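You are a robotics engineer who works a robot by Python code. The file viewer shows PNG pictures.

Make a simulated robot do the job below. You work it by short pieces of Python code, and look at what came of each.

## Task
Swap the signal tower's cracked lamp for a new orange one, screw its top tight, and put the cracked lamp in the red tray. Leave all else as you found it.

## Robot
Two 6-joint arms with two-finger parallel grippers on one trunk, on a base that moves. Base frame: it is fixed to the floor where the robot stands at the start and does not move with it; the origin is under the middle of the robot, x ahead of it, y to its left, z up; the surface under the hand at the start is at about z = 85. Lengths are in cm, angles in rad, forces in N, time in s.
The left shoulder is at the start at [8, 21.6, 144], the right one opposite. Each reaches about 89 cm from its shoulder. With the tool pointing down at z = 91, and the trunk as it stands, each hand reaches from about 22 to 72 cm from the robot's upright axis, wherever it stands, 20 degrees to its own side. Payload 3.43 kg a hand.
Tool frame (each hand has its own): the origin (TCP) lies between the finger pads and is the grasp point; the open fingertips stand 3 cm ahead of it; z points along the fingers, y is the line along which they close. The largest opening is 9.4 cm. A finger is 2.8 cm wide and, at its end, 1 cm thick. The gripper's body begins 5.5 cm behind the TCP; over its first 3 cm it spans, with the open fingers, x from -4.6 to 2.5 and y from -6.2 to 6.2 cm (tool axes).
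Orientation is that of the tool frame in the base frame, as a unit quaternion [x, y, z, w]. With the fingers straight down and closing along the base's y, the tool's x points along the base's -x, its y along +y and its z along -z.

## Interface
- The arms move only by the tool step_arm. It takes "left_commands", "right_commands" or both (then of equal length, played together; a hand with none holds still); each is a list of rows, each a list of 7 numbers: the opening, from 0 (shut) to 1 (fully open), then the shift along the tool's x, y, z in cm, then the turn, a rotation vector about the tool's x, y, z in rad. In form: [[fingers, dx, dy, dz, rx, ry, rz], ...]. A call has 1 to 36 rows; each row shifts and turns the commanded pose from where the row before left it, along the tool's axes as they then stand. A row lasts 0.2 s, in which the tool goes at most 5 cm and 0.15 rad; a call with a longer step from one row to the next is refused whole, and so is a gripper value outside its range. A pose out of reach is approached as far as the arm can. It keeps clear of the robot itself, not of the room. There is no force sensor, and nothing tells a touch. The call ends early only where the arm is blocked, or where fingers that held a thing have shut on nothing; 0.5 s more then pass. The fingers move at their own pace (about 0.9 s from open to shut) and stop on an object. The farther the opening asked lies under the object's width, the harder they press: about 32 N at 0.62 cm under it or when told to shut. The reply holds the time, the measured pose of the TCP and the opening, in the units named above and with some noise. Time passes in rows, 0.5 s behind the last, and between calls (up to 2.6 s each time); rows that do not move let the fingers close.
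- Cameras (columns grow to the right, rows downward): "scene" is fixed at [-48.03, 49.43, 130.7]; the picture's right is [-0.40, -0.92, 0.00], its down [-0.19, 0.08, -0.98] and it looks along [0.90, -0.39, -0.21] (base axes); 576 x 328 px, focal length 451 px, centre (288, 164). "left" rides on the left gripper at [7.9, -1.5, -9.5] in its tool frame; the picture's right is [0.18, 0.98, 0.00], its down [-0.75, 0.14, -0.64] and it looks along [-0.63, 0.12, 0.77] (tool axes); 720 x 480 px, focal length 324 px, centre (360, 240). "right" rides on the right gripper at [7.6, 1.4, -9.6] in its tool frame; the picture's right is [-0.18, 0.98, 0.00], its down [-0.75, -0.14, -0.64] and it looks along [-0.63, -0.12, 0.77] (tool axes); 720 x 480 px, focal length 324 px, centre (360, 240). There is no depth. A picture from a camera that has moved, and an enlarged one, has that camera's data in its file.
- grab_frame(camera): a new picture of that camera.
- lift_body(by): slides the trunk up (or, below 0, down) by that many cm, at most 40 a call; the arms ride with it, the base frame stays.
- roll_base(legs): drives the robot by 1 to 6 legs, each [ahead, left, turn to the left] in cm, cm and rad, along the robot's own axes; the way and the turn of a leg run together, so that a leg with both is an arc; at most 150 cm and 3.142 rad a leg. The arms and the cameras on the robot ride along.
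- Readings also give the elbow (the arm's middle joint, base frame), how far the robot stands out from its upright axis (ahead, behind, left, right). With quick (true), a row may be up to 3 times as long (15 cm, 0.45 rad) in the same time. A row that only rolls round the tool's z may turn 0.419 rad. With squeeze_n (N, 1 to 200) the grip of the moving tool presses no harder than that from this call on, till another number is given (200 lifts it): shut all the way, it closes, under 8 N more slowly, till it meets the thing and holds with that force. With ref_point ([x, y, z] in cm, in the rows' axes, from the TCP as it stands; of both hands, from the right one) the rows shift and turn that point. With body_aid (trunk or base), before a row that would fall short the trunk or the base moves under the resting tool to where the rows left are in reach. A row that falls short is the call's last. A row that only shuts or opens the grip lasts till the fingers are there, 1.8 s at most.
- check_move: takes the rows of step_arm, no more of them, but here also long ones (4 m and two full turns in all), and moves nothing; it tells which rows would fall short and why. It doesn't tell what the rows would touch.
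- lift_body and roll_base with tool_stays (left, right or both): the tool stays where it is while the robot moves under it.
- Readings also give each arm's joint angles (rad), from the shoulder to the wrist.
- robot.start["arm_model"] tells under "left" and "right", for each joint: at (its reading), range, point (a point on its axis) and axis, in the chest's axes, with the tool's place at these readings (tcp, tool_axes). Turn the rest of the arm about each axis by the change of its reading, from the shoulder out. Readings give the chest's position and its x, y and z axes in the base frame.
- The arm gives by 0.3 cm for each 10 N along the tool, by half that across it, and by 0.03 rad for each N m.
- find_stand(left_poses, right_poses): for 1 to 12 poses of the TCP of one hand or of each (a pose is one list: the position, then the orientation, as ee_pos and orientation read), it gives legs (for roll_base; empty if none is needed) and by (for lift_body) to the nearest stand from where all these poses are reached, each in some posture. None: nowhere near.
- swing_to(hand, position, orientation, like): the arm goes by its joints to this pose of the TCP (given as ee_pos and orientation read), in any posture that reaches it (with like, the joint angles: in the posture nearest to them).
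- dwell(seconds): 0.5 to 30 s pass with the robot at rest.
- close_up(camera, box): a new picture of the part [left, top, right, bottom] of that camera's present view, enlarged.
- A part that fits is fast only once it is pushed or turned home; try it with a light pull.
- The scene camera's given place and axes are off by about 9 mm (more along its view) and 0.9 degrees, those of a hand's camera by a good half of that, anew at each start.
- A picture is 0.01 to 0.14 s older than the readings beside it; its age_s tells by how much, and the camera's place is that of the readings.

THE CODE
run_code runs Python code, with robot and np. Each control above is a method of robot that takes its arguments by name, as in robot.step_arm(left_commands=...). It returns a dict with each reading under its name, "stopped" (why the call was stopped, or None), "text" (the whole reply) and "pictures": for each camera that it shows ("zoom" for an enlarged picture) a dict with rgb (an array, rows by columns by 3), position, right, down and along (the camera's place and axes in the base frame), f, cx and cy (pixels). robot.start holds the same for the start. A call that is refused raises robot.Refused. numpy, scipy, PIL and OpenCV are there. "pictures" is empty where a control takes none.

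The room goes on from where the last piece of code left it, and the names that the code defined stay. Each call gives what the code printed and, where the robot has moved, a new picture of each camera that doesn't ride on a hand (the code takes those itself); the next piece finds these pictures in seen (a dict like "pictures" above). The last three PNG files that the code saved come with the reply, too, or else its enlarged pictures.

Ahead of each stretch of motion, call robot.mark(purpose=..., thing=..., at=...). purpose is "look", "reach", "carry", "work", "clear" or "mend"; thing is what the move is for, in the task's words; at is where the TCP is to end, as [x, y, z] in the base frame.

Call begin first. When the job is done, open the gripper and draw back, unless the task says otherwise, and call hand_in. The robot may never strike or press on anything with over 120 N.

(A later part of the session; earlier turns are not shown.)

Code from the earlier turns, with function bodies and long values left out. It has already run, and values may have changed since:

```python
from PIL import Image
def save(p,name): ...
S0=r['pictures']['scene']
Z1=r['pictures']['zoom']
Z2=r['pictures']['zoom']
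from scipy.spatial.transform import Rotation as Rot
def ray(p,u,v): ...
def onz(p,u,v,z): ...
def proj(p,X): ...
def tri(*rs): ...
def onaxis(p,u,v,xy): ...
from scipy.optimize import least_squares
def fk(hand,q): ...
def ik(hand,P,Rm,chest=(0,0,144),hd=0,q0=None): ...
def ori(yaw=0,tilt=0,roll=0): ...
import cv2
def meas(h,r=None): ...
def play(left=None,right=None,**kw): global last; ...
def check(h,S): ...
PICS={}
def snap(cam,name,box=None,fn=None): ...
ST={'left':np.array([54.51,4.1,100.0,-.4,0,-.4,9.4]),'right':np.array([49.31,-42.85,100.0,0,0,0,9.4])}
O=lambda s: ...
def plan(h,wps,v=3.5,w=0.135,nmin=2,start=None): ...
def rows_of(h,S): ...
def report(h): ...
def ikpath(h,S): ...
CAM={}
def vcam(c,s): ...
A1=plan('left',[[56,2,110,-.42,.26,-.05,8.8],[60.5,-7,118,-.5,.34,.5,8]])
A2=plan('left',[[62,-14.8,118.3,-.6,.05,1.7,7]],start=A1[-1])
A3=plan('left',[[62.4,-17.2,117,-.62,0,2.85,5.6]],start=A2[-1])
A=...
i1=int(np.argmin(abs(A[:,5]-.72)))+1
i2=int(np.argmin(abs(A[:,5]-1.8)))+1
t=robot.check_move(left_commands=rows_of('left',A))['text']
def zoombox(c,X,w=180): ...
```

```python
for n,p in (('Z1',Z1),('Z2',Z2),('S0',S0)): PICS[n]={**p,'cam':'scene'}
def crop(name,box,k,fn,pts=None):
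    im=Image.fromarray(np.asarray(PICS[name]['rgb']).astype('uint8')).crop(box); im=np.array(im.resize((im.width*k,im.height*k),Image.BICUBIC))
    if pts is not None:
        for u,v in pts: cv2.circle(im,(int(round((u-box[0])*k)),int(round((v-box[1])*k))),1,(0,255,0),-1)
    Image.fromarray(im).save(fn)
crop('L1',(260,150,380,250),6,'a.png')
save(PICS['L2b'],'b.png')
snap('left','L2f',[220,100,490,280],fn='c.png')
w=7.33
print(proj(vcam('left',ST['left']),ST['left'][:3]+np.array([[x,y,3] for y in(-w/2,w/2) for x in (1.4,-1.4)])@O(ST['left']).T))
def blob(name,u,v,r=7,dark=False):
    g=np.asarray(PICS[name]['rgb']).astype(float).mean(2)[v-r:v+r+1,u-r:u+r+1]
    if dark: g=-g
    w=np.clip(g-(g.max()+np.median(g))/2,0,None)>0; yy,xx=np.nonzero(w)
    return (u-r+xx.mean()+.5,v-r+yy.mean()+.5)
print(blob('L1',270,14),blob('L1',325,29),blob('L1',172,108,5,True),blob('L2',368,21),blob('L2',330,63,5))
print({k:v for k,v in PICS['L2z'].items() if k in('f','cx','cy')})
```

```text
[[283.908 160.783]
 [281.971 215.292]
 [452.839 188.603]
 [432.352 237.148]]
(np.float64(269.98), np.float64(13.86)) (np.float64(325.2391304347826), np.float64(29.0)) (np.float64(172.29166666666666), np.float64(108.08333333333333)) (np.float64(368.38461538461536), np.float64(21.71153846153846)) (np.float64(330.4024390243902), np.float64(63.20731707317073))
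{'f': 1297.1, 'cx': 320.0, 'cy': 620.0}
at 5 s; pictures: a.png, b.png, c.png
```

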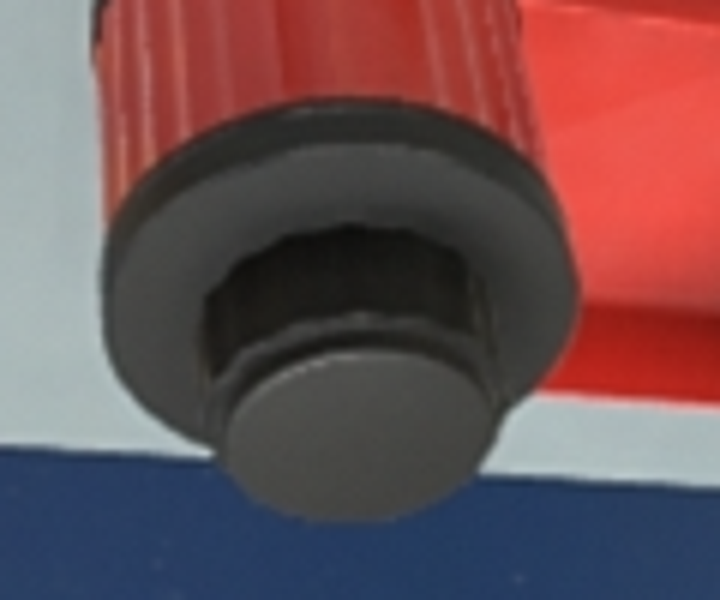

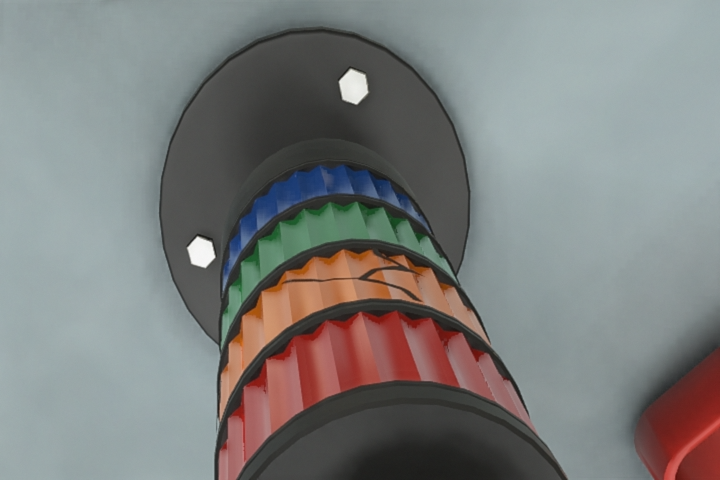

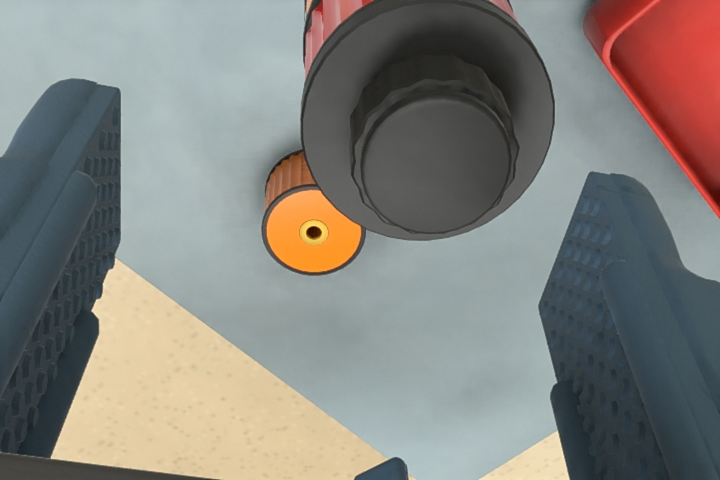

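```python
NOM={'left':(np.array([7.9,-1.5,-9.5]),Rot.from_matrix(CAM['left'][1]).as_matrix()),'right':(np.array([7.6,1.4,-9.6]),Rot.from_matrix(CAM['right'][1]).as_matrix()),
     'scene':(S0['position'],Rot.from_matrix(np.c_[S0['right'],S0['down'],S0['along']]).as_matrix())}
def toolpose(p):
    P,R=p['pose'];t,M=NOM[p['cam']]
    R2=Rot.from_matrix(np.c_[p['right'],p['down'],p['along']]@M.T)
    Rm=Rot.concatenate([Rot.from_matrix(R),R2]).mean().as_matrix()
    return (P+p['position']-Rm@t)/2,Rm
PAR={'c_left':np.zeros(6),'c_right':np.zeros(6),'c_scene':np.zeros(6),'T':np.array([62.4,-17.2]),'bolt':np.array([3.4,2.7,86.2]),
     'N':np.array([51.9,-28.2,89.3]),'flange':np.array([110.8,2.7]),'top':np.array([112.4,1.45]),'Nr':np.array([2.65]),'tip':np.array([1.4,3.0,0.])}
PRI={'c_left':(np.zeros(6),np.r_[[.6]*3,[.012]*3]),'c_right':(np.zeros(6),np.r_[[.6]*3,[.012]*3]),'c_scene':(np.zeros(6),np.r_[[1.2]*3,[.016]*3]),'tip':(np.array([1.4,3,0]),np.array([.1,.03,.1]))}
def key(p): return 'p_'+p['cam']+str(np.round(p['pose'][0],2))
def cam(name,Q=None):
    Q=Q or PAR;p=PICS[name];c=p['cam'];t,M=NOM[c];d=Q['c_'+c]
    t=t+d[:3];M=M@Rot.from_rotvec(d[3:]).as_matrix();out={}
    if c!='scene':
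        if 'tp' not in p: p['tp']=toolpose(p);p['key']=key(p)
        P,R=p['tp'];e=Q.get(p['key'],np.zeros(6));P=P+e[:3];R=Rot.from_rotvec(e[3:]).as_matrix()@R
        t=P+R@t;M=R@M;out['tool']=(P,R)
    return dict(position=t,right=M[:,0],down=M[:,1],along=M[:,2],f=p['f'],cx=p['cx'],cy=p['cy'],**out)
def bolt(i): return lambda Q,C: np.r_[Q['T']+Q['bolt'][0]*np.array([np.cos(Q['bolt'][1]+i*2*np.pi/3),np.sin(Q['bolt'][1]+i*2*np.pi/3)]),Q['bolt'][2]]
def tip(name,sx,sy,w):
    def f(Q,C):
        P,R=C(name)['tool'];return P+R@np.array([sx*Q['tip'][0],sy*(w/2+Q['tip'][2]),Q['tip'][1]])
    return f
Nf=lambda Q,C:Q['N']
PT=[('ZL',bolt(0),(241,138),2),('ZL',bolt(2),(351,344),2),('ZR',bolt(0),(693,292),2),('ZR',bolt(1),(522,389),2),
('Z2',bolt(2),(75,210.5),1.5),('Z2',bolt(0),(149,243.5),1.5),('Z2',bolt(1),(189,208.5),1.5),
('L1',bolt(0),(270,13.9),.6),('L1',bolt(2),(325.2,29),.6),('L2b',bolt(2),(353.5,87),2),('L2b',bolt(0),(201,252),2),
('ZR',Nf,(445,171),2),('Z2',Nf,(459,198),1.5),('L1',Nf,(172.3,108.1),.6),('L2z',Nf,(231,408),2),
('L2f',tip('L2f',1,-1,7.33),(120,87),4),('L2f',tip('L2f',-1,-1,7.33),(120,246),4),('L2f',tip('L2f',1,1,7.33),(589,171),4),('L2f',tip('L2f',-1,1,7.33),(538,306),4),
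('L0',tip('L0',1,-1,9.4),(238,128),2),('L0',tip('L0',-1,-1,9.4),(241,188),2),('L0',tip('L0',1,1,9.4),(464,168),2),('L0',tip('L0',-1,1,9.4),(443,218),2),
('R0',tip('R0',1,-1,9.4),(252,177),2),('R0',tip('R0',-1,-1,9.4),(273,226),2),('ZR',tip('ZR',1,1,9.4),(156,205),4),('ZR',tip('ZR',-1,1,9.4),(150,337),4),
('S2z',tip('L2',0,1,8.33),(256,188),3),('S2z',tip('L2',-1,-1,7.33),(329,161),3)]
circ=lambda k:(lambda Q,C:(np.r_[Q['T'],Q[k][0]],Q[k][1]))
cr=lambda pts:[(260+u/6,150+v/6) for u,v in pts]
CI=[('L2z',circ('flange'),[(211,260),(222,316),(260,374),(320,410),(385,420),(470,402),(540,353),(578,295),(592,230),(580,165),(545,112),(420,56),(330,77),(250,140)],2),
('L2z',circ('top'),[(303,310),(320,255),(365,216),(420,202),(480,217),(517,260),(526,305),(505,360),(455,397),(400,408),(345,390),(315,358)],3),
('L1',circ('flange'),cr([(102,310),(120,375),(165,425),(205,447),(530,395),(570,340),(580,290),(540,210),(450,155),(350,142),(220,180)]),.7),
('L1',circ('top'),cr([(222,440),(260,380),(360,348),(460,370),(497,425),(465,485),(360,522),(260,500)]),.8),
('L2z',lambda Q,C:(Q['N'],Q['Nr'][0]),[(152,405),(170,449),(230,473),(285,454),(308,410),(175,358),(225,337)],2),
('ZR',lambda Q,C:(Q['N'],Q['Nr'][0]),[(340,205),(360,245),(405,259),(470,237),(530,180),(553,120),(535,81),(490,66),(420,89),(365,142)],2)]
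PT+=[('S2z',lambda Q,C:np.r_[Q['T'],Q['flange'][0]],(293,259.5),1.5),('S2z',lambda Q,C:np.r_[Q['T'],Q['top'][0]],(294,224),2)]
def solve(verbose=True):
    for o in PT+CI:
        p=PICS[o[0]]
        if p['cam']!='scene':
            cam(o[0]);k=p['key']
            if k not in PAR: PAR[k]=np.zeros(6);PRI[k]=(np.zeros(6),np.r_[[.05]*3,[.0015]*3])
    ks=list(PAR);ix=np.cumsum([0]+[len(PAR[k]) for k in ks])
    un=lambda x:{k:x[ix[i]:ix[i+1]] for i,k in enumerate(ks)}
    def res(x,split=False):
        Q=un(x);cache={}
        def C(n):
            if n not in cache: cache[n]=cam(n,Q)
            return cache[n]
        out=[(proj(C(n),f(Q,C))-uv)/s for n,f,uv,s in PT]
        for n,f,pts,s in CI:
            c=C(n);X,r=f(Q,C);pts=np.array(pts,float)
            d=c['along']+np.outer((pts[:,0]-c['cx'])/c['f'],c['right'])+np.outer((pts[:,1]-c['cy'])/c['f'],c['down'])
            W=c['position']+d*((X[2]-c['position'][2])/d[:,2])[:,None]-X;W/=np.linalg.norm(W,axis=1)[:,None]
            a=proj(c,X+r*W);tn=proj(c,X+r*W+.01*np.cross([0,0,1],W))-a;tn/=np.linalg.norm(tn,axis=1)[:,None]
            e=pts-a;out.append((e[:,0]*tn[:,1]-e[:,1]*tn[:,0])/s)
        if split: return out
        return np.concatenate(out+[(Q[k]-m)/s for k,(m,s) in PRI.items()])
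    s=least_squares(res,np.concatenate([PAR[k] for k in ks]),loss='soft_l1',x_scale='jac')
    PAR.update(un(s.x));sd=un(np.sqrt(np.diag(np.linalg.pinv(s.jac.T@s.jac))))
    for k in ks:
        if verbose or k[:2]!='p_': print(k,PAR[k],'+-',sd[k])
    print([(o[0],round(float(abs(e).max()),1)) for o,e in zip(PT+CI,res(s.x,True)) if verbose or abs(e).max()>1.5])
solve()
```

```text
c_left [-0.839  0.545 -0.225 -0.003  0.006  0.001] +- [0.08  0.046 0.109 0.002 0.002 0.002]
c_right [-0.133 -0.343 -0.091  0.     0.012 -0.005] +- [0.133 0.099 0.147 0.008 0.005 0.005]
c_scene [-0.181  0.788 -0.281 -0.002  0.001  0.001] +- [0.704 0.943 0.914 0.007 0.008 0.003]
T [ 63.223 -16.656] +- [0.045 0.06 ]
bolt [ 3.398  2.778 85.859] +- [0.023 0.007 0.136]
N [ 52.174 -27.852  88.945] +- [0.06  0.063 0.125]
flange [110.621   2.688] +- [0.094 0.019]
top [112.303   1.475] +- [0.094 0.015]
Nr [2.696] +- [0.019]
tip [1.388 3.002 0.044] +- [0.027 0.03  0.04 ]
p_left[54.55  4.09 99.98] [-0.002 -0.015  0.006 -0.    -0.    -0.   ] +- [0.046 0.051 0.049 0.002 0.001 0.001]
p_right[ 49.33 -42.89 100.04] [-0.012  0.003 -0.004  0.     0.     0.   ] +- [0.051 0.049 0.05  0.001 0.001 0.001]
p_left[ 60.95  -9.74 118.05] [ 0.022  0.018 -0.001 -0.    -0.     0.   ] +- [0.042 0.045 0.044 0.001 0.001 0.001]
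p_left[ 62.   -14.9  118.16] [-0.006 -0.007 -0.001  0.    -0.     0.   ] +- [0.047 0.042 0.044 0.001 0.001 0.001]
[('ZL', 0.2), ('ZL', 0.4), ('ZR', 0.2), ('ZR', 0.6), ('Z2', 0.2), ('Z2', 0.2), ('Z2', 0.2), ('L1', 0.1), ('L1', 0.1), ('L2b', 0.2), ('L2b', 0.1), ('ZR', 0.9), ('Z2', 0.2), ('L1', 0.4), ('L2z', 0.2), ('L2f', 0.2), ('L2f', 0.4), ('L2f', 0.3), ('L2f', 0.5), ('L0', 0.1), ('L0', 0.3), ('L0', 0.2), ('L0', 0.5), ('R0', 0.1), ('R0', 0.2), ('ZR', 0.3), ('ZR', 0.2), ('S2z', 13.9), ('S2z', 13.5), ('S2z', 0.4), ('S2z', 0.2), ('L2z', 1.8), ('L2z', 0.5), ('L1', 1.3), ('L1', 0.6), ('L2z', 0.6), ('ZR', 0.8)]
at 5 s; pictures: none, as the robot has not moved
```

```python
PT[27]=('S2z',tip('L2',0,-1,8.33),(256,188),3);PT[28]=('S2z',tip('L2',-1,1,7.33),(329,161),3)
solve(False)
T=PAR['T'].copy()
B=plan('left',[[*T,116.8,-.61,0,2.85,5.6]])
t=robot.check_move(left_commands=rows_of('left',np.vstack([B,[[*T,113.4,-.61,0,2.85,5.6]],[[*T,113.4,-.61,0,0,5.6]],[[*T,113.4,-.61,0,-2.85,5.6]]])))['text'];print(t)
assert 'every row' in t
robot.mark(purpose='reach',thing="signal tower's top",at=[*T,113.85])
play(left=B); snap('left','L3'); snap('left','L3z',[260,100,440,220]); snap('left','L3b',[270,10,450,130])
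```

```text
c_left [-0.802  0.532 -0.292 -0.003  0.007  0.   ] +- [0.079 0.046 0.104 0.002 0.002 0.002]
c_right [-0.094 -0.338 -0.139 -0.001  0.012 -0.004] +- [0.131 0.099 0.148 0.008 0.005 0.005]
c_scene [-0.34   0.337  0.208 -0.005 -0.003  0.   ] +- [0.682 0.817 0.88  0.007 0.007 0.003]
T [ 63.218 -16.635] +- [0.049 0.057]
bolt [ 3.396  2.779 85.922] +- [0.023 0.007 0.13 ]
N [ 52.169 -27.844  89.014] +- [0.061 0.063 0.121]
flange [110.677   2.69 ] +- [0.084 0.019]
top [112.359   1.476] +- [0.085 0.015]
Nr [2.697] +- [0.019]
tip [1.393 3.003 0.068] +- [0.027 0.03  0.04 ]
[('L2z', 1.8)]
every row is in reach
left t 7.7 cmd [ 63.218 -16.635 116.8    -0.61    0.      2.85    5.6  ] 
   dpos [ 0.022 -0.075 -0.1  ] drot [-0.004 -0.001 -0.001] w 5.69 q [-0.604, 1.208, 0.0, 0.56, 0.003, -1.766, -2.857] chest z 144.02
at 8 s; pictures: scene, L3.png, L3z.png, L3b.png
```

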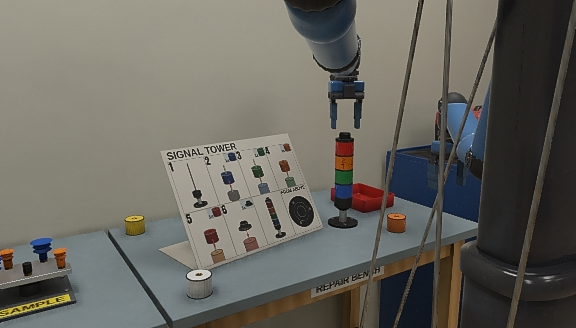

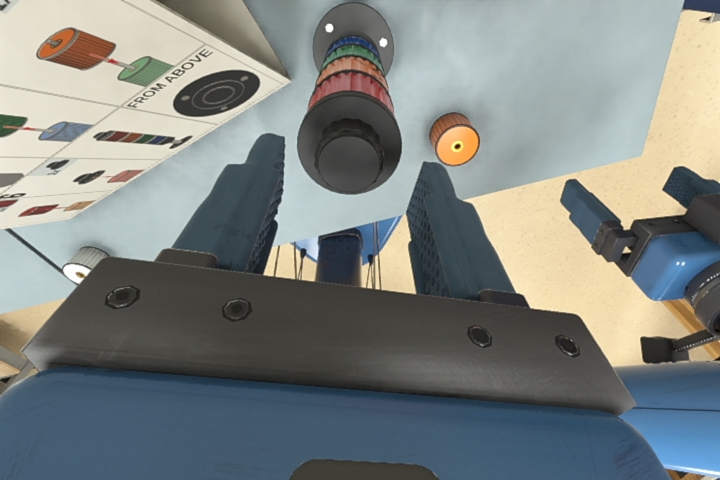

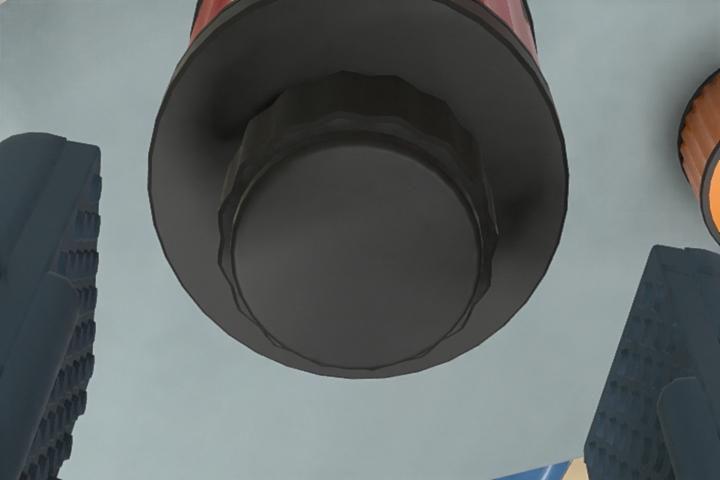

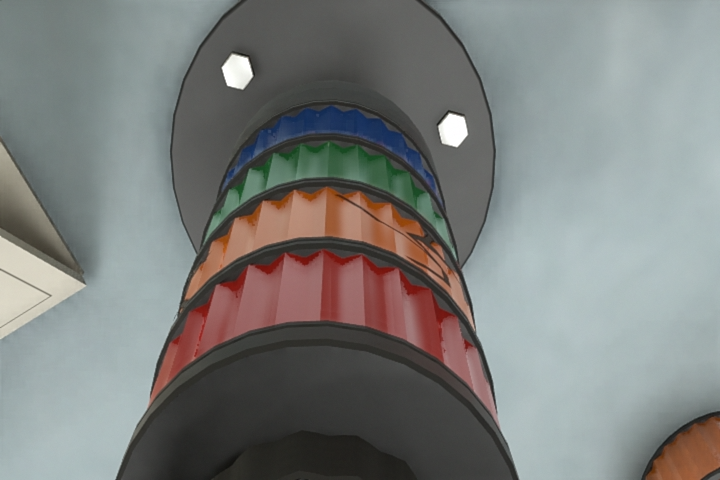

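```python
snap('scene','S3z',[296,95,392,150])
PT+=[('L3b',bolt(2),(237.5,71),2),('L3b',bolt(1),(452.5,129),2),('L3',Nf,blob('L3',457,146,4,True),.6),
('L3z',tip('L3z',1,-1,5.65),(100,146),6),('L3z',tip('L3z',1,1,5.65),(653,245),6),('L3z',tip('L3z',-1,1,5.65),(583,450),6)]
CI+=[('L3z',circ('flange'),[(148,185),(160,242),(190,292),(235,340),(290,367),(357,379),(425,368),(485,340),(530,296),(558,243),(569,190),(562,130),(157,120)],2),
('L3z',circ('top'),[(233,260),(250,200),(295,155),(357,140),(420,157),(465,200),(480,255),(463,315),(420,354),(357,368),(295,352),(252,316)],3)]
solve(False)
print(cam('L3')['tool'])
c=cam('L2')
for z in (88.5,89): print('tray rim',[onz(c,*uv,z) for uv in [(438,107),(494,189),(633,97)]])
print('tray',tri(ray(c,440,107),ray(cam('Z2'),266,105)),tri(ray(c,495,186),ray(cam('Z2'),443,66)),tri(ray(c,630,97),ray(cam('Z2'),236,1)))
print('card corner',onz(cam('L3'),291,80,85),'bench',onz(cam('L3'),644,155,85),onz(cam('L3'),280,246,85), 'cardtop',tri(ray(cam('L1'),601,105),ray(cam('S2card'),310,10)))
```

```text
c_left [-0.766  0.522 -0.331 -0.004  0.006  0.   ] +- [0.074 0.038 0.097 0.002 0.002 0.002]
c_right [-0.057 -0.342 -0.211 -0.     0.012 -0.004] +- [0.128 0.094 0.141 0.008 0.004 0.005]
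c_scene [-0.325  0.233  0.115 -0.004 -0.004  0.   ] +- [0.671 0.802 0.859 0.007 0.007 0.003]
T [ 63.173 -16.612] +- [0.042 0.038]
bolt [ 3.392  2.78  86.008] +- [0.02  0.006 0.116]
N [ 52.125 -27.823  89.094] +- [0.057 0.054 0.111]
flange [110.726   2.69 ] +- [0.071 0.017]
top [112.415   1.474] +- [0.072 0.012]
Nr [2.697] +- [0.019]
tip [1.394 3.003 0.093] +- [0.024 0.03  0.035]
[('L2z', 1.8)]
(array([ 63.178, -16.682, 116.661]), array([[ 0.95 , -0.312, -0.001],
       [-0.312, -0.95 , -0.004],
       [ 0.001,  0.004, -1.   ]]))
tray rim [array([ 68.233, -26.003,  88.5  ]), array([ 70.231, -41.298,  88.5  ]), array([ 88.587, -38.36 ,  88.5  ])]
tray rim [array([ 68.202, -25.785,  89.   ]), array([ 70.175, -40.887,  89.   ]), array([ 88.299, -37.986,  89.   ])]
tray (array([ 68.1  , -26.472,  89.29 ]), [0.69, 0.69]) (array([ 70.372, -40.234,  89.44 ]), [0.09, 0.09]) (array([ 87.777, -37.666,  89.328]), [0.12, 0.12])
card corner [61.181 -8.901 85.   ] bench [ 45.338 -54.601  85.   ] [36.163 -0.113 85.   ] cardtop (array([ 75.318,  -3.746, 111.377]), [0.03, 0.03])
at 8 s; pictures: S3z.png
```

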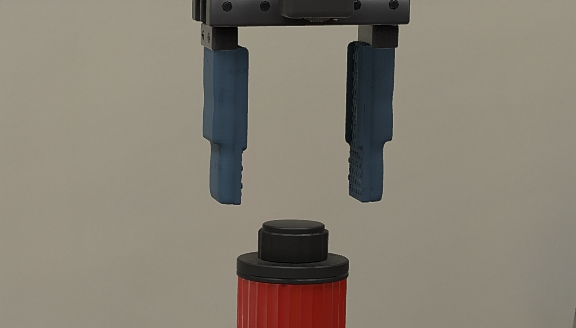

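```python
TL=np.array([63.20,-16.58])
robot.mark(purpose='reach',thing="signal tower's top",at=[*TL,114.05])
S=plan('left',[[*TL,114.05,-.61,0,2.85,4.8]],v=1.2)
g=S[-1].copy();g[6]=0
r=play(left=np.vstack([S,[g]])); print(r['text'])
snap('left','L4z',[250,100,460,240]);snap('scene','S4z',[296,110,392,165]);print(cam('L4z')['tool'])
```

```text
left t 9.7 cmd [ 63.2  -16.58 114.05  -0.61   0.     2.85   0.  ] 
   dpos [ 0.05  0.06 -0.1 ] drot [-0.002  0.002 -0.005] w 3.25 q [-0.604, 1.201, 0.0, 0.492, 0.003, -1.693, -2.857] chest z 144.02
time: 9.7
left_ee_pos: [63.25, -16.52, 113.95]
left_orientation: [0.987, -0.161, -0.001, 0.001]
left_width: 3.25
left_joint angles: [-0.604, 1.201, 0.0, 0.492, 0.003, -1.693, -2.857]
left_elbow: [36.97, 1.82, 134.46]
right_ee_pos: [49.29, -42.92, 99.94]
right_orientation: [0.0, 1.0, 0.0, 0.0]
right_width: 9.42
right_joint angles: [0.476, 0.349, 0.0, 1.632, 0.0, -1.981, -0.476]
right_elbow: [22.38, -28.76, 111.27]
left joints allow a turn about the tool's z of: [0.0, -5.76]
trunk travel left (down, up): [-77.2, 6.8]
robot x, y, heading: [-0.11, -0.12, -0.004]
stands out: [73.4, 33.2, 31.3, 49.1]
chest position: [0.05, 0.09, 144.02]
chest axes: [[1.0, 0.0001, -0.0002], [-0.0001, 1.0, 0.0], [0.0002, 0.0, 1.0]]
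(array([ 63.219, -16.585, 113.943]), array([[ 0.949, -0.315, -0.003],
       [-0.315, -0.949, -0.001],
       [-0.003,  0.002, -1.   ]]))
at 10 s; pictures: scene, L4z.png, S4z.png
```

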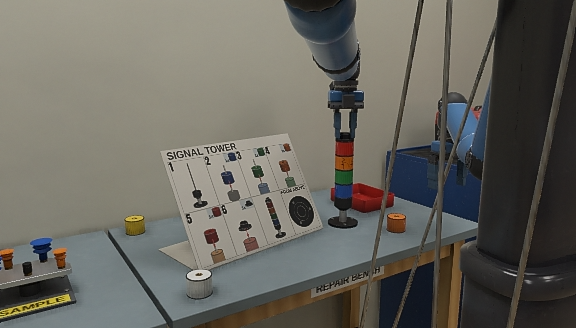

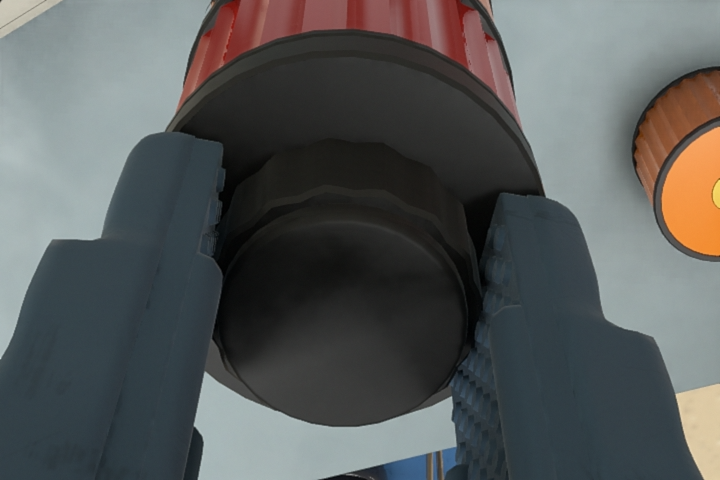

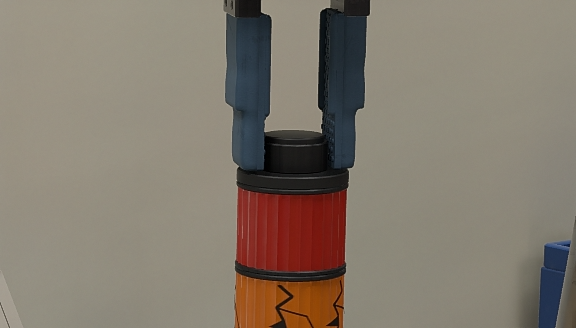

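```python
def twist(h,droll,dz,step=.14):
    n=int(np.ceil(abs(droll)/step));S=np.tile(ST[h],(n,1));k=np.arange(1,n+1)/n
    S[:,5]+=droll*k;S[:,2]+=dz*k;return S
robot.mark(purpose='work',thing="signal tower's top",at=[*TL,114.4])
play(left=twist('left',-1.4,.07))
snap('left','L5z',[250,100,460,240]);snap('scene','S5z',[296,110,392,165]);snap('scene','S5b',[320,183,416,238]);print(cam('L5z')['tool'])
```

```text
left t 12.8 cmd [ 63.2  -16.58 114.12  -0.61   0.     1.45   0.  ] 
   dpos [ 0.04  0.07 -0.15] drot [-0.003 -0.002 -0.002] w 3.25 q [-0.604, 1.175, 0.0, 0.55, 0.002, -1.721, -1.456] chest z 143.91
(array([ 63.218, -16.592, 113.977]), array([[ 0.469,  0.883,  0.001],
       [ 0.883, -0.469, -0.005],
       [-0.004,  0.003, -1.   ]]))
at 13 s; pictures: scene, L5z.png, S5z.png, S5b.png
```

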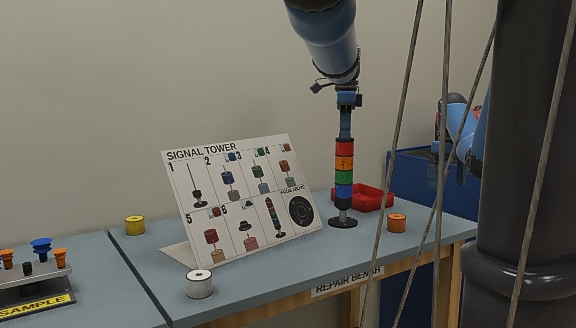

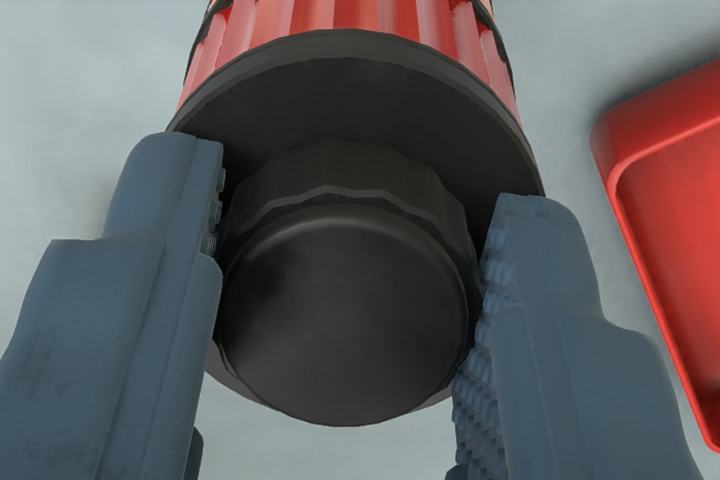

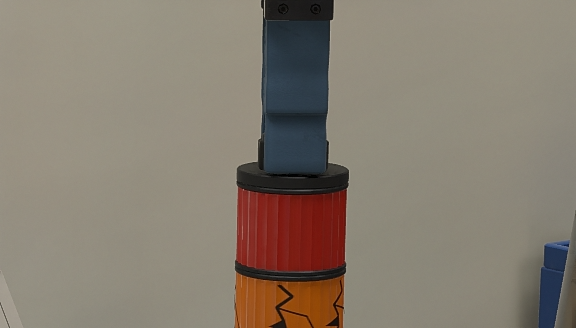

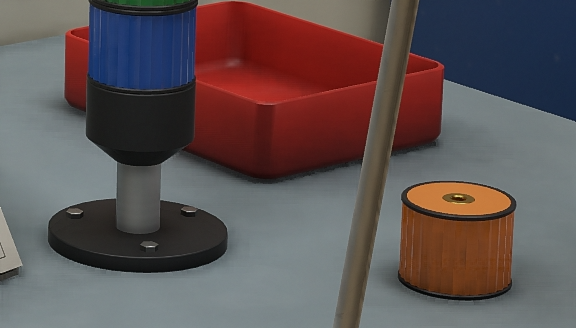

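```python
def prof(name,x0,x1,y0,y1): return np.asarray(PICS[name]['rgb']).astype(float)[y0:y1,x0:x1].mean((1,2))
for n in ('S4z','S5z'): print(n,prof(n,280,310,168,200).round())
play(left=twist('left',-4.3,.15))
snap('left','L6z',[250,100,460,240]);snap('scene','S6z',[296,110,392,165]);print(cam('L6z')['tool'])
print(prof('S6z',280,310,168,200).round())
def strip(names,box,k,fn):
    ims=[np.array(Image.fromarray(np.asarray(PICS[n]['rgb']).astype('uint8')).crop(box).resize(((box[2]-box[0])*k,(box[3]-box[1])*k),Image.BICUBIC)) for n in names]
    Image.fromarray((255*(np.hstack(ims)/255)**.6).astype('uint8')).save(fn)
strip(['S4z','S5z','S6z'],(225,120,365,220),3,'a.png')
```

```text
S4z [20. 20. 19. 19. 21.  2. 35. 30. 25. 61. 76. 27. 30. 31. 31. 31. 31. 31.
 31. 32. 32. 12. 74. 41. 27. 31. 15. 49. 49. 48. 49. 52.]
S5z [53. 51. 51. 47. 39. 33. 10.  4.  7. 51. 37. 28. 29. 29. 29. 29. 29. 29.
 29. 31. 15. 33. 81. 36. 27. 29. 15. 53. 49. 49. 50. 51.]
left t 19.4 cmd [ 63.2  -16.58 114.27  -0.61   0.    -2.85   0.  ] 
   dpos [ 0.1  -0.04 -0.11] drot [0.002 0.004 0.002] w 3.25 q [-0.606, 1.201, 0.0, 0.497, 0.002, -1.7, 2.848] chest z 144.01
(array([ 63.209, -16.668, 114.102]), array([[ 0.624, -0.782, -0.004],
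       [-0.782, -0.624,  0.002],
       [-0.004,  0.002, -1.   ]]))
[17. 18. 18.  1. 29. 27. 23. 51. 76. 28. 30. 31. 31. 31. 31. 31. 31. 32.
 34. 13.  1. 34. 86. 37. 26. 29. 15. 53. 49. 49. 50. 52.]
at 19 s; pictures: scene, L6z.png, S6z.png, a.png
```

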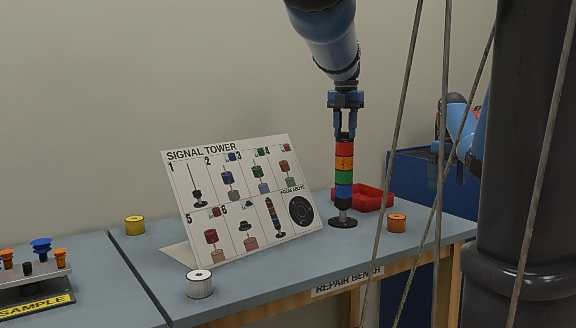

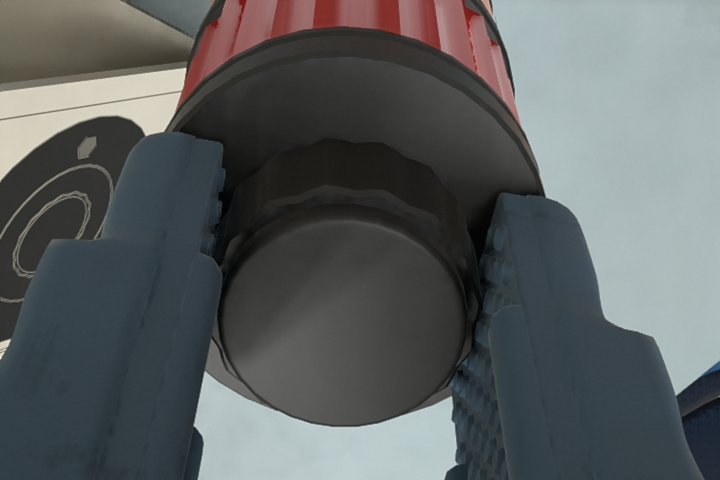

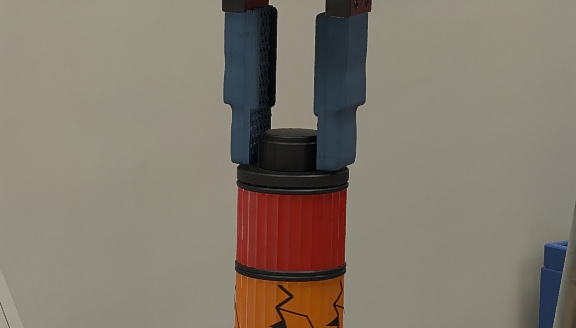

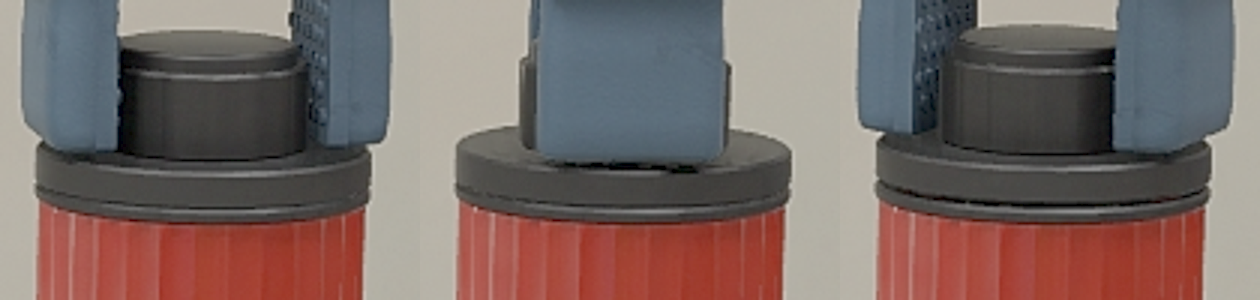

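```python
def stroke(s,droll,dz0=0,dz1=0,op=None):
    sg=np.sign(droll);n=int(np.ceil((abs(droll)-.28)/.41));s=s.copy();out=[]
    if op is not None: s[6]=op
    for d,dz in [(.14*sg,dz0)]+[((droll-.28*sg)/n,0)]*n+[(.14*sg,dz1)]:
        s[5]+=d;s[2]+=dz;out.append(s.copy())
    return out
def grip(s,w): s=np.array(s,float);s[6]=w;return [s]
def caprise(name):
    p=prof(name,286,300,140,186);d=p[:-1]-p[1:]
    # bright front edge of the flange followed by its flat side
    c=[i for i in range(2,len(p)-6) if d[i]>8 and p[i+2:i+7].std()<3 and abs(p[i+2:i+7].mean()-30)<5]
    i=c[-1];w=np.clip(p[i-2:i+2]-28,0,None);return 140+(w@np.arange(i-2,i+2))/w.sum()
print([caprise(n) for n in('S4z','S5z','S6z')])
turned=5.7;D=14*np.pi/8
def unscrew(name):
    global turned
    S=grip(ST['left'],4.5);S+=stroke(S[-1],D,dz1=-.125);S+=grip(S[-1],0);S+=stroke(S[-1],-D,.09,.125)
    r=play(left=S);turned+=D
    snap('scene',name,[296,110,392,165]);print('turns',turned/2/np.pi,'rise',(caprise('S4z')-caprise(name))*.0486)
    return r
robot.mark(purpose='work',thing="signal tower's top",at=[*TL,114.4])
unscrew('S7z');snap('left','L7z',[250,100,460,240]);
```

```text
[np.float64(177.61623019721952), np.float64(177.27948717948718), np.float64(175.7856567284448)]
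left t 27.2 cmd [ 63.2  -16.58 114.36  -0.61   0.    -2.85   0.  ] 
   dpos [-0.02  0.07 -0.11] drot [0.002 0.004 0.002] w 3.25 q [-0.606, 1.196, 0.0, 0.508, 0.0, -1.705, 2.847] chest z 144.05
turns 1.7821831756238036 rise 0.17599017831334593
at 27 s; pictures: scene, S7z.png, L7z.png
```

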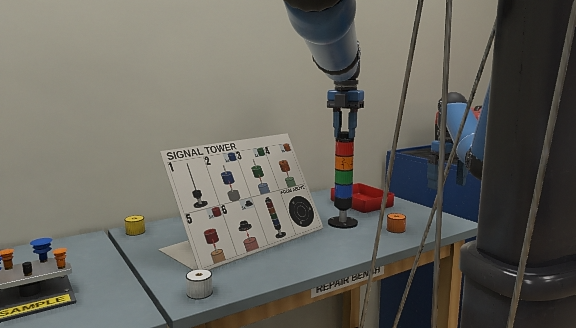

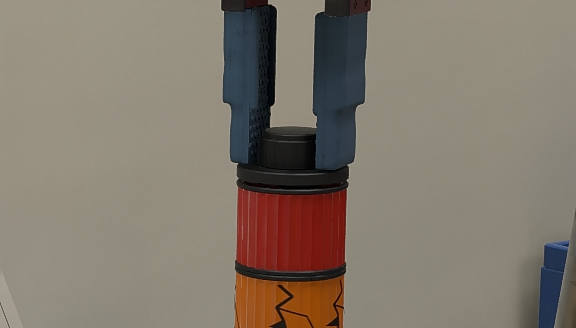

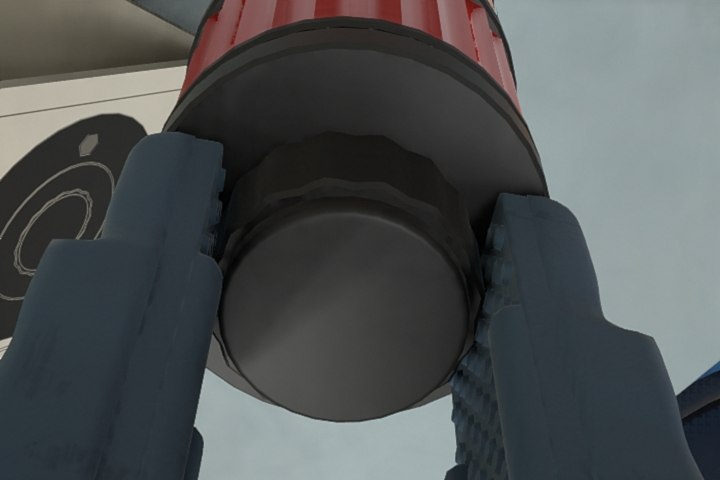

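```python
unscrew('S8z');snap('left','L8z',[250,100,460,240]);print(cam('L8z')['tool'][0])
```

```text
left t 35.3 cmd [ 63.2  -16.58 114.45  -0.61   0.    -2.85   0.  ] 
   dpos [-0.04  0.07 -0.19] drot [0.003 0.007 0.006] w 3.25 q [-0.606, 1.194, 0.0, 0.515, 0.0, -1.716, 2.85] chest z 144.06
turns 2.657183175623804 rise 0.26605835134325806
[ 63.155 -16.509 114.234]
at 35 s; pictures: scene, S8z.png, L8z.png
```

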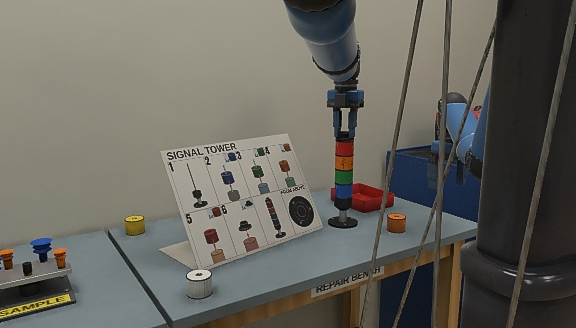

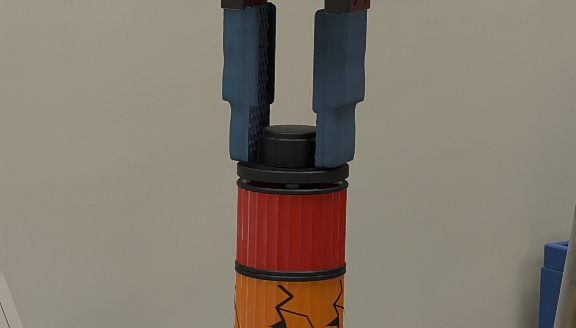

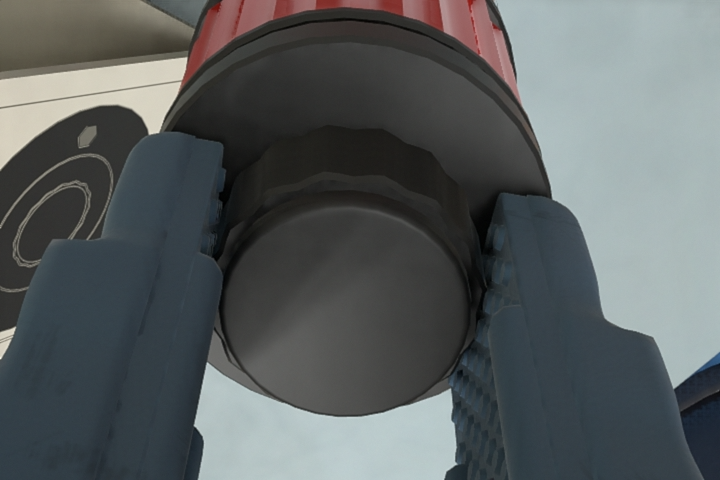

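```python
from scipy.ndimage import map_coordinates,gaussian_filter
from scipy.optimize import minimize
def tcam(name):
    p=PICS[name];t,M=NOM[p['cam']];d=PAR['c_'+p['cam']];M=M@Rot.from_rotvec(d[3:]).as_matrix()
    return dict(position=t+d[:3],right=M[:,0],down=M[:,1],along=M[:,2],f=p['f'],cx=p['cx'],cy=p['cy'])
def circfit(c,pts,r,X0):
    def f(X): return [np.linalg.norm(onz(c,u,v,X[2])-X)-r for u,v in pts]
    s=least_squares(f,X0);return s.x,abs(s.fun).max().round(3)
print(circfit(tcam('L4z'),[(345,427),(221,320),(466,325),(340,213),(265,401),(420,403)],1.474,[0,0,1.5]))
print(circfit(tcam('L8z'),[(345,416),(222,308),(470,312),(345,201),(265,390),(420,394)],1.474,[0,0,1.5]))
S=grip(ST['left'],4.5);S+=stroke(S[-1],D,dz1=-.125);S[-1][:2]+=[.06,-.04]
play(left=S);snap('left','L9z',[250,100,460,240]);print(cam('L9z')['tool'])
```

```text
(array([0.028, 0.002, 1.512]), np.float64(0.02))
(array([0.172, 0.004, 1.54 ]), np.float64(0.014))
left t 39.2 cmd [ 63.26  -16.62  114.325  -0.61    0.      2.648   4.5  ] 
   dpos [-0.13   0.14   0.055] drot [ 0.     0.    -0.004] w 4.46 q [-0.606, 1.194, 0.0, 0.517, 0.002, -1.71, -2.656] chest z 143.97
(array([ 63.183, -16.567, 114.28 ]), array([[ 0.993, -0.118, -0.001],
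       [-0.118, -0.993, -0.001],
       [-0.001,  0.001, -1.   ]]))
at 39 s; pictures: scene, L9z.png
```

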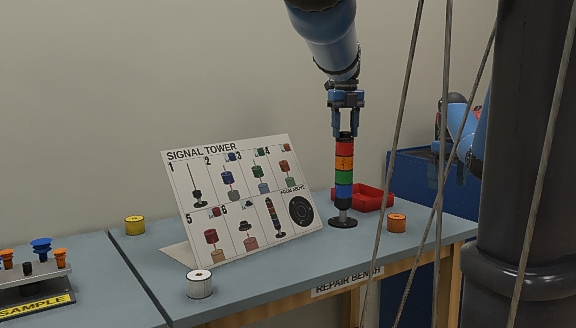

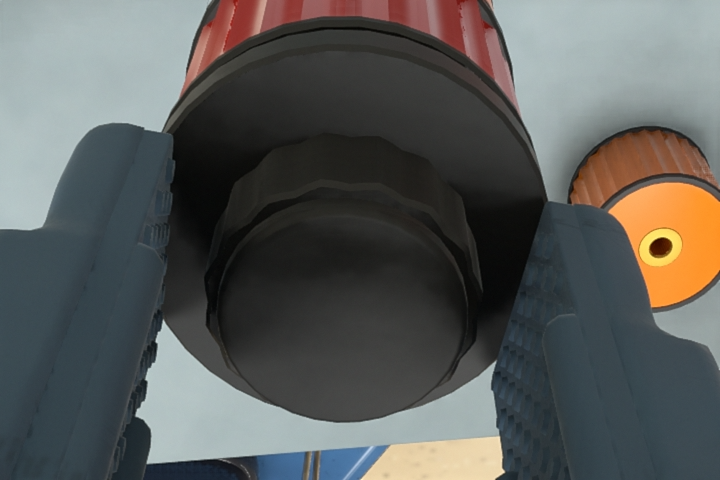

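```python
s=ST['left'].copy();s[0]+=.07
S=[s]+grip(s,0);S+=stroke(S[-1],-D,.09,.125)
play(left=S);turned+=D
snap('scene','S10z',[296,110,392,165]);print('turns',turned/2/np.pi,'rise',(caprise('S4z')-caprise('S10z'))*.0486)
snap('left','L10z',[250,100,460,240]);print(cam('L10z')['tool'])
```

```text
left t 43.4 cmd [ 63.33 -16.62 114.54  -0.61   0.    -2.85   0.  ] 
   dpos [-0.17  0.04 -0.12] drot [-0.001  0.003  0.004] w 3.26 q [-0.604, 1.204, 0.0, 0.499, 0.003, -1.705, 2.85] chest z 143.98
turns 3.5321831756238034 rise 0.4028052519648161
(array([ 63.092, -16.672, 114.443]), array([[ 0.625, -0.781, -0.003],
       [-0.781, -0.625, -0.   ],
       [-0.002,  0.002, -1.   ]]))
at 43 s; pictures: scene, S10z.png, L10z.png
```

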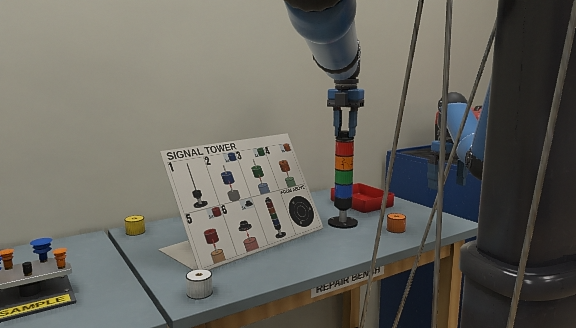

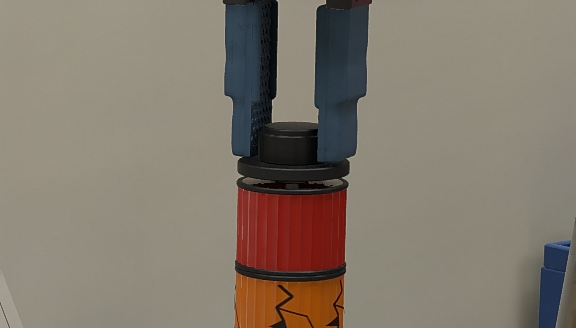

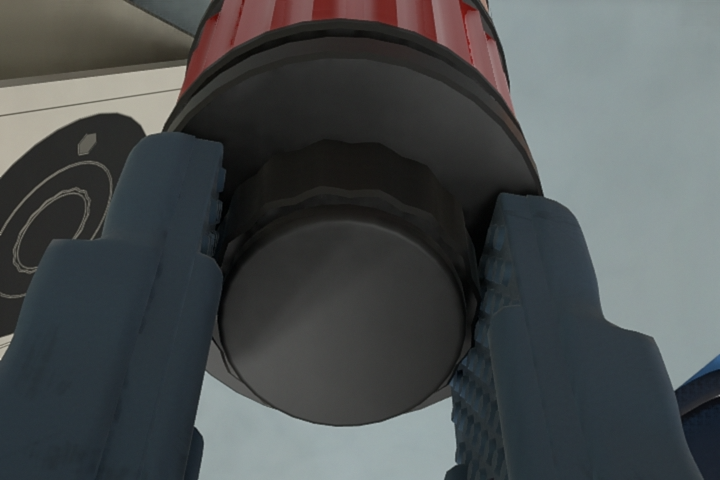

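```python
s=ST['left'].copy();s[2]+=.3
play(left=[s])
snap('scene','S11z',[296,110,392,165]);print('rise',(caprise('S4z')-caprise('S11z'))*.0486)
snap('left','L11z',[250,100,460,240]);print(cam('L11z')['tool'])
```

```text
left t 43.8 cmd [ 63.33 -16.62 114.84  -0.61   0.    -2.85   0.  ] 
   dpos [ 0.01 -0.08 -0.1 ] drot [-0.001  0.003  0.004] w 3.26 q [-0.604, 1.208, 0.0, 0.499, 0.003, -1.707, 2.848] chest z 143.98
rise 0.6663152305378894
(array([ 63.22 , -16.701, 114.734]), array([[ 0.625, -0.781, -0.004],
       [-0.781, -0.625, -0.001],
       [-0.002,  0.003, -1.   ]]))
at 44 s; pictures: scene, S11z.png, L11z.png
```

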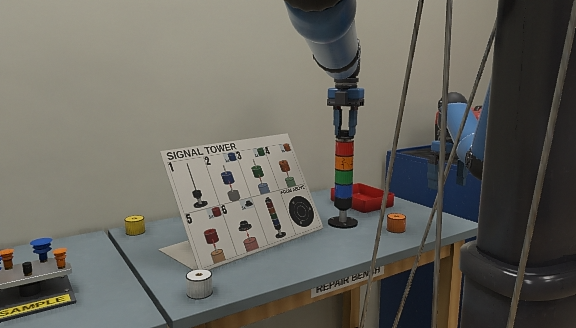

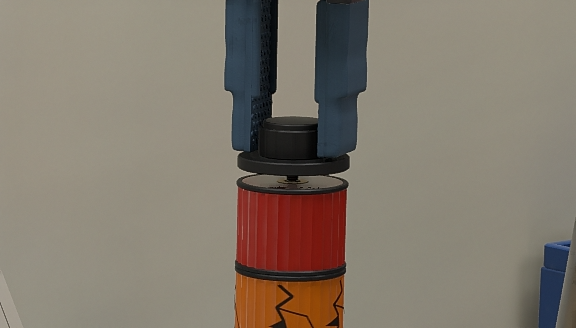

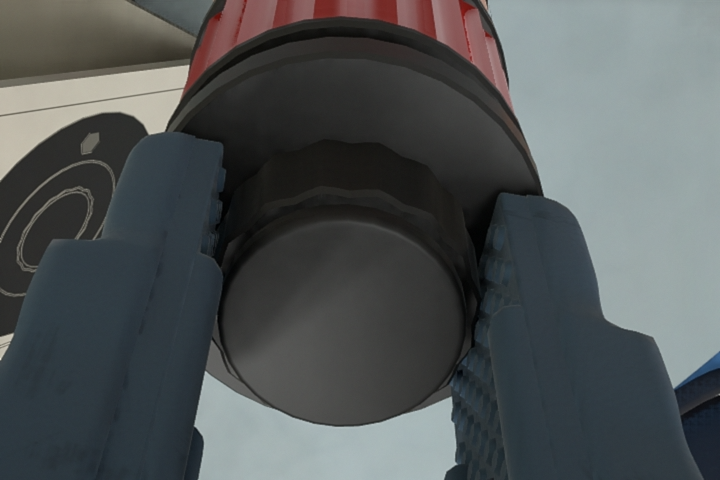

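```python
TH=np.radians(40);YW=.3;T=PAR['T'].copy()
def gp(xy,zbot,op,yaw=YW,back=0,up=0):
    d=np.array([np.cos(yaw),np.sin(yaw)]);return [*(np.array(xy)-d*(1.0+back)),zbot+3.7+up,yaw,TH,0,op]
CAPST=ST['left'].copy()
s=CAPST.copy();s[2]=116.8
SL=np.vstack([plan('left',[s],v=1.5),plan('left',[[64.3,-13.5,118.2,-.56,.02,-2.85,0],[68.5,5,119.5,-.27,.14,-2.85,0]],start=s,v=3)])
SR=plan('right',[[50,-32,105,.1,.42,0,9.0],gp(T,105.9,8,back=7,up=1.5)],v=2.2)
print(len(SL),len(SR))
n=max(len(SL),len(SR));pad=lambda S:np.vstack([S]+[S[-1:]]*(n-len(S)))
SL,SR=pad(SL),pad(SR)
t=robot.check_move(left_commands=rows_of('left',SL),right_commands=rows_of('right',SR))['text'];print(t)
assert 'every row' in t
robot.mark(purpose='carry',thing="signal tower's top",at=list(SL[-1,:3]))
play(left=SL[:9],right=SR[:9]);snap('right','R1');snap('right','R1n',zoombox('right',PAR['N']),fn='x.jpg');snap('right','R1b',zoombox('right',[*T,86],240),fn='x.jpg')
robot.mark(purpose='reach',thing="red lamp",at=gp(T,105.9,8)[:3])
play(left=SL[9:],right=SR[9:]);snap('right','R2');snap('scene','S12z',[296,110,392,165]);
```

```text
12 14
every row is in reach
left t 47.0 cmd [ 67.167  -1.936 119.337  -0.378   0.095  -2.85    0.   ] 
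   dpos [ 0.043 -0.004 -0.007] drot [0.    0.001 0.004] w 3.26 q [-0.377, 0.991, 0.0, 1.098, 0.002, -1.993, 2.854] chest z 143.98
right t 47.0 cmd [ 51.364 -26.708 107.465   0.169   0.558   0.      8.676] 
   dpos [-0.244  0.018 -0.115] drot [ 0.002 -0.001 -0.   ] w 8.71 q [0.211, 0.061, 0.0, 2.178, 0.199, -1.71, -0.297] chest z 143.98
left t 48.6 cmd [ 68.5    5.   119.5   -0.27   0.14  -2.85   0.  ] 
   dpos [ 0.12 -0.15 -0.1 ] drot [-0.001 -0.004  0.001] w 3.26 q [-0.271, 0.93, 0.0, 1.223, -0.002, -2.009, 2.848] chest z 143.98
right t 48.6 cmd [ 55.531 -18.976 111.1     0.3     0.698   0.      8.   ] 
   dpos [0.039 0.086 0.1  ] drot [-0.003 -0.     0.002] w 8.11 q [0.035, 0.14, 0.0, 2.154, 0.211, -1.623, -0.253] chest z 143.98
at 49 s; pictures: scene, R1.png, R2.png, S12z.png
```

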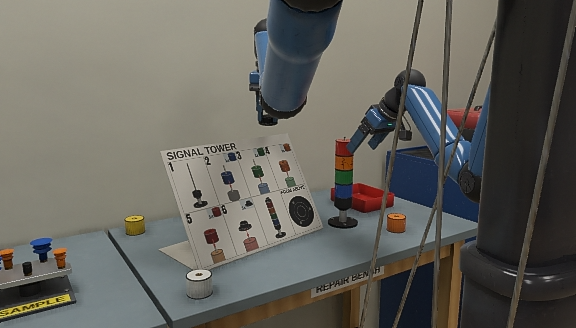

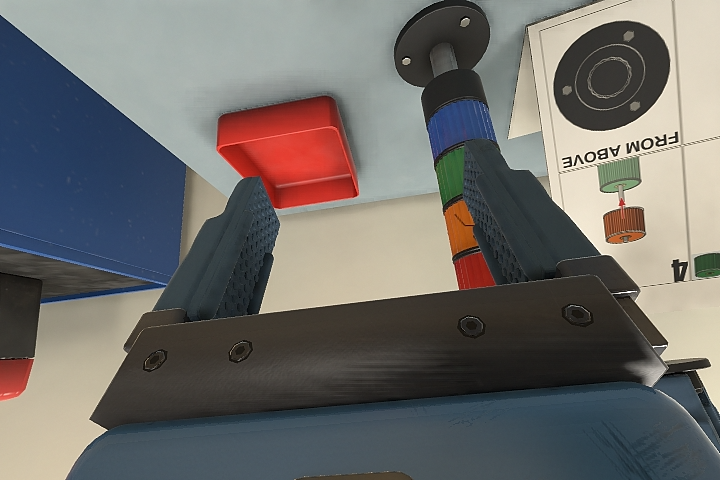

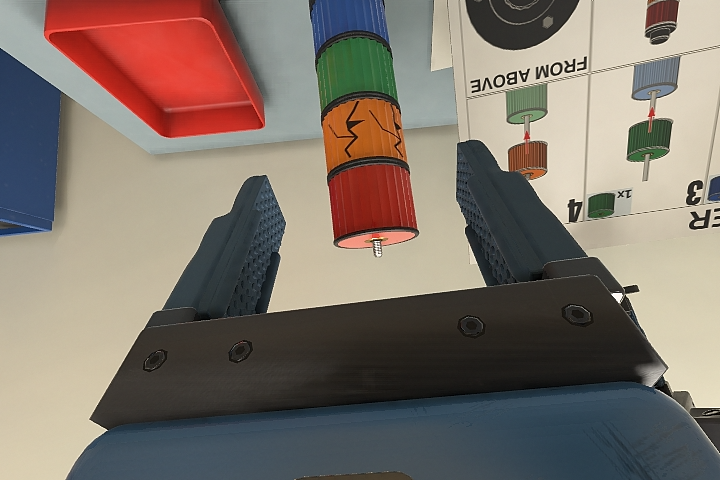

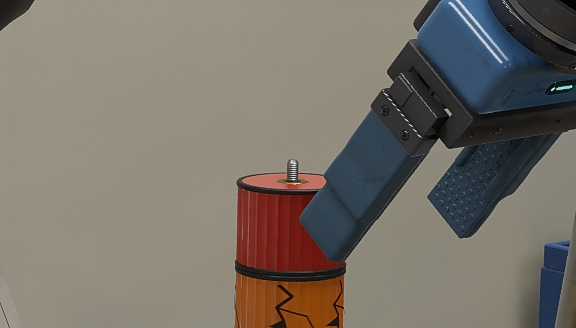

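```python
snap('right','R2z',[285,150,465,270]);snap('right','R2f',[235,120,475,280]);save(PICS['R1b'],'a.png')
print(proj(cam('R2z'),[[*T,111.2],[*T,110.1]]))
```

```text
[[374.501 420.907]
 [365.775 351.791]]
at 49 s; pictures: R2z.png, R2f.png, a.png
```

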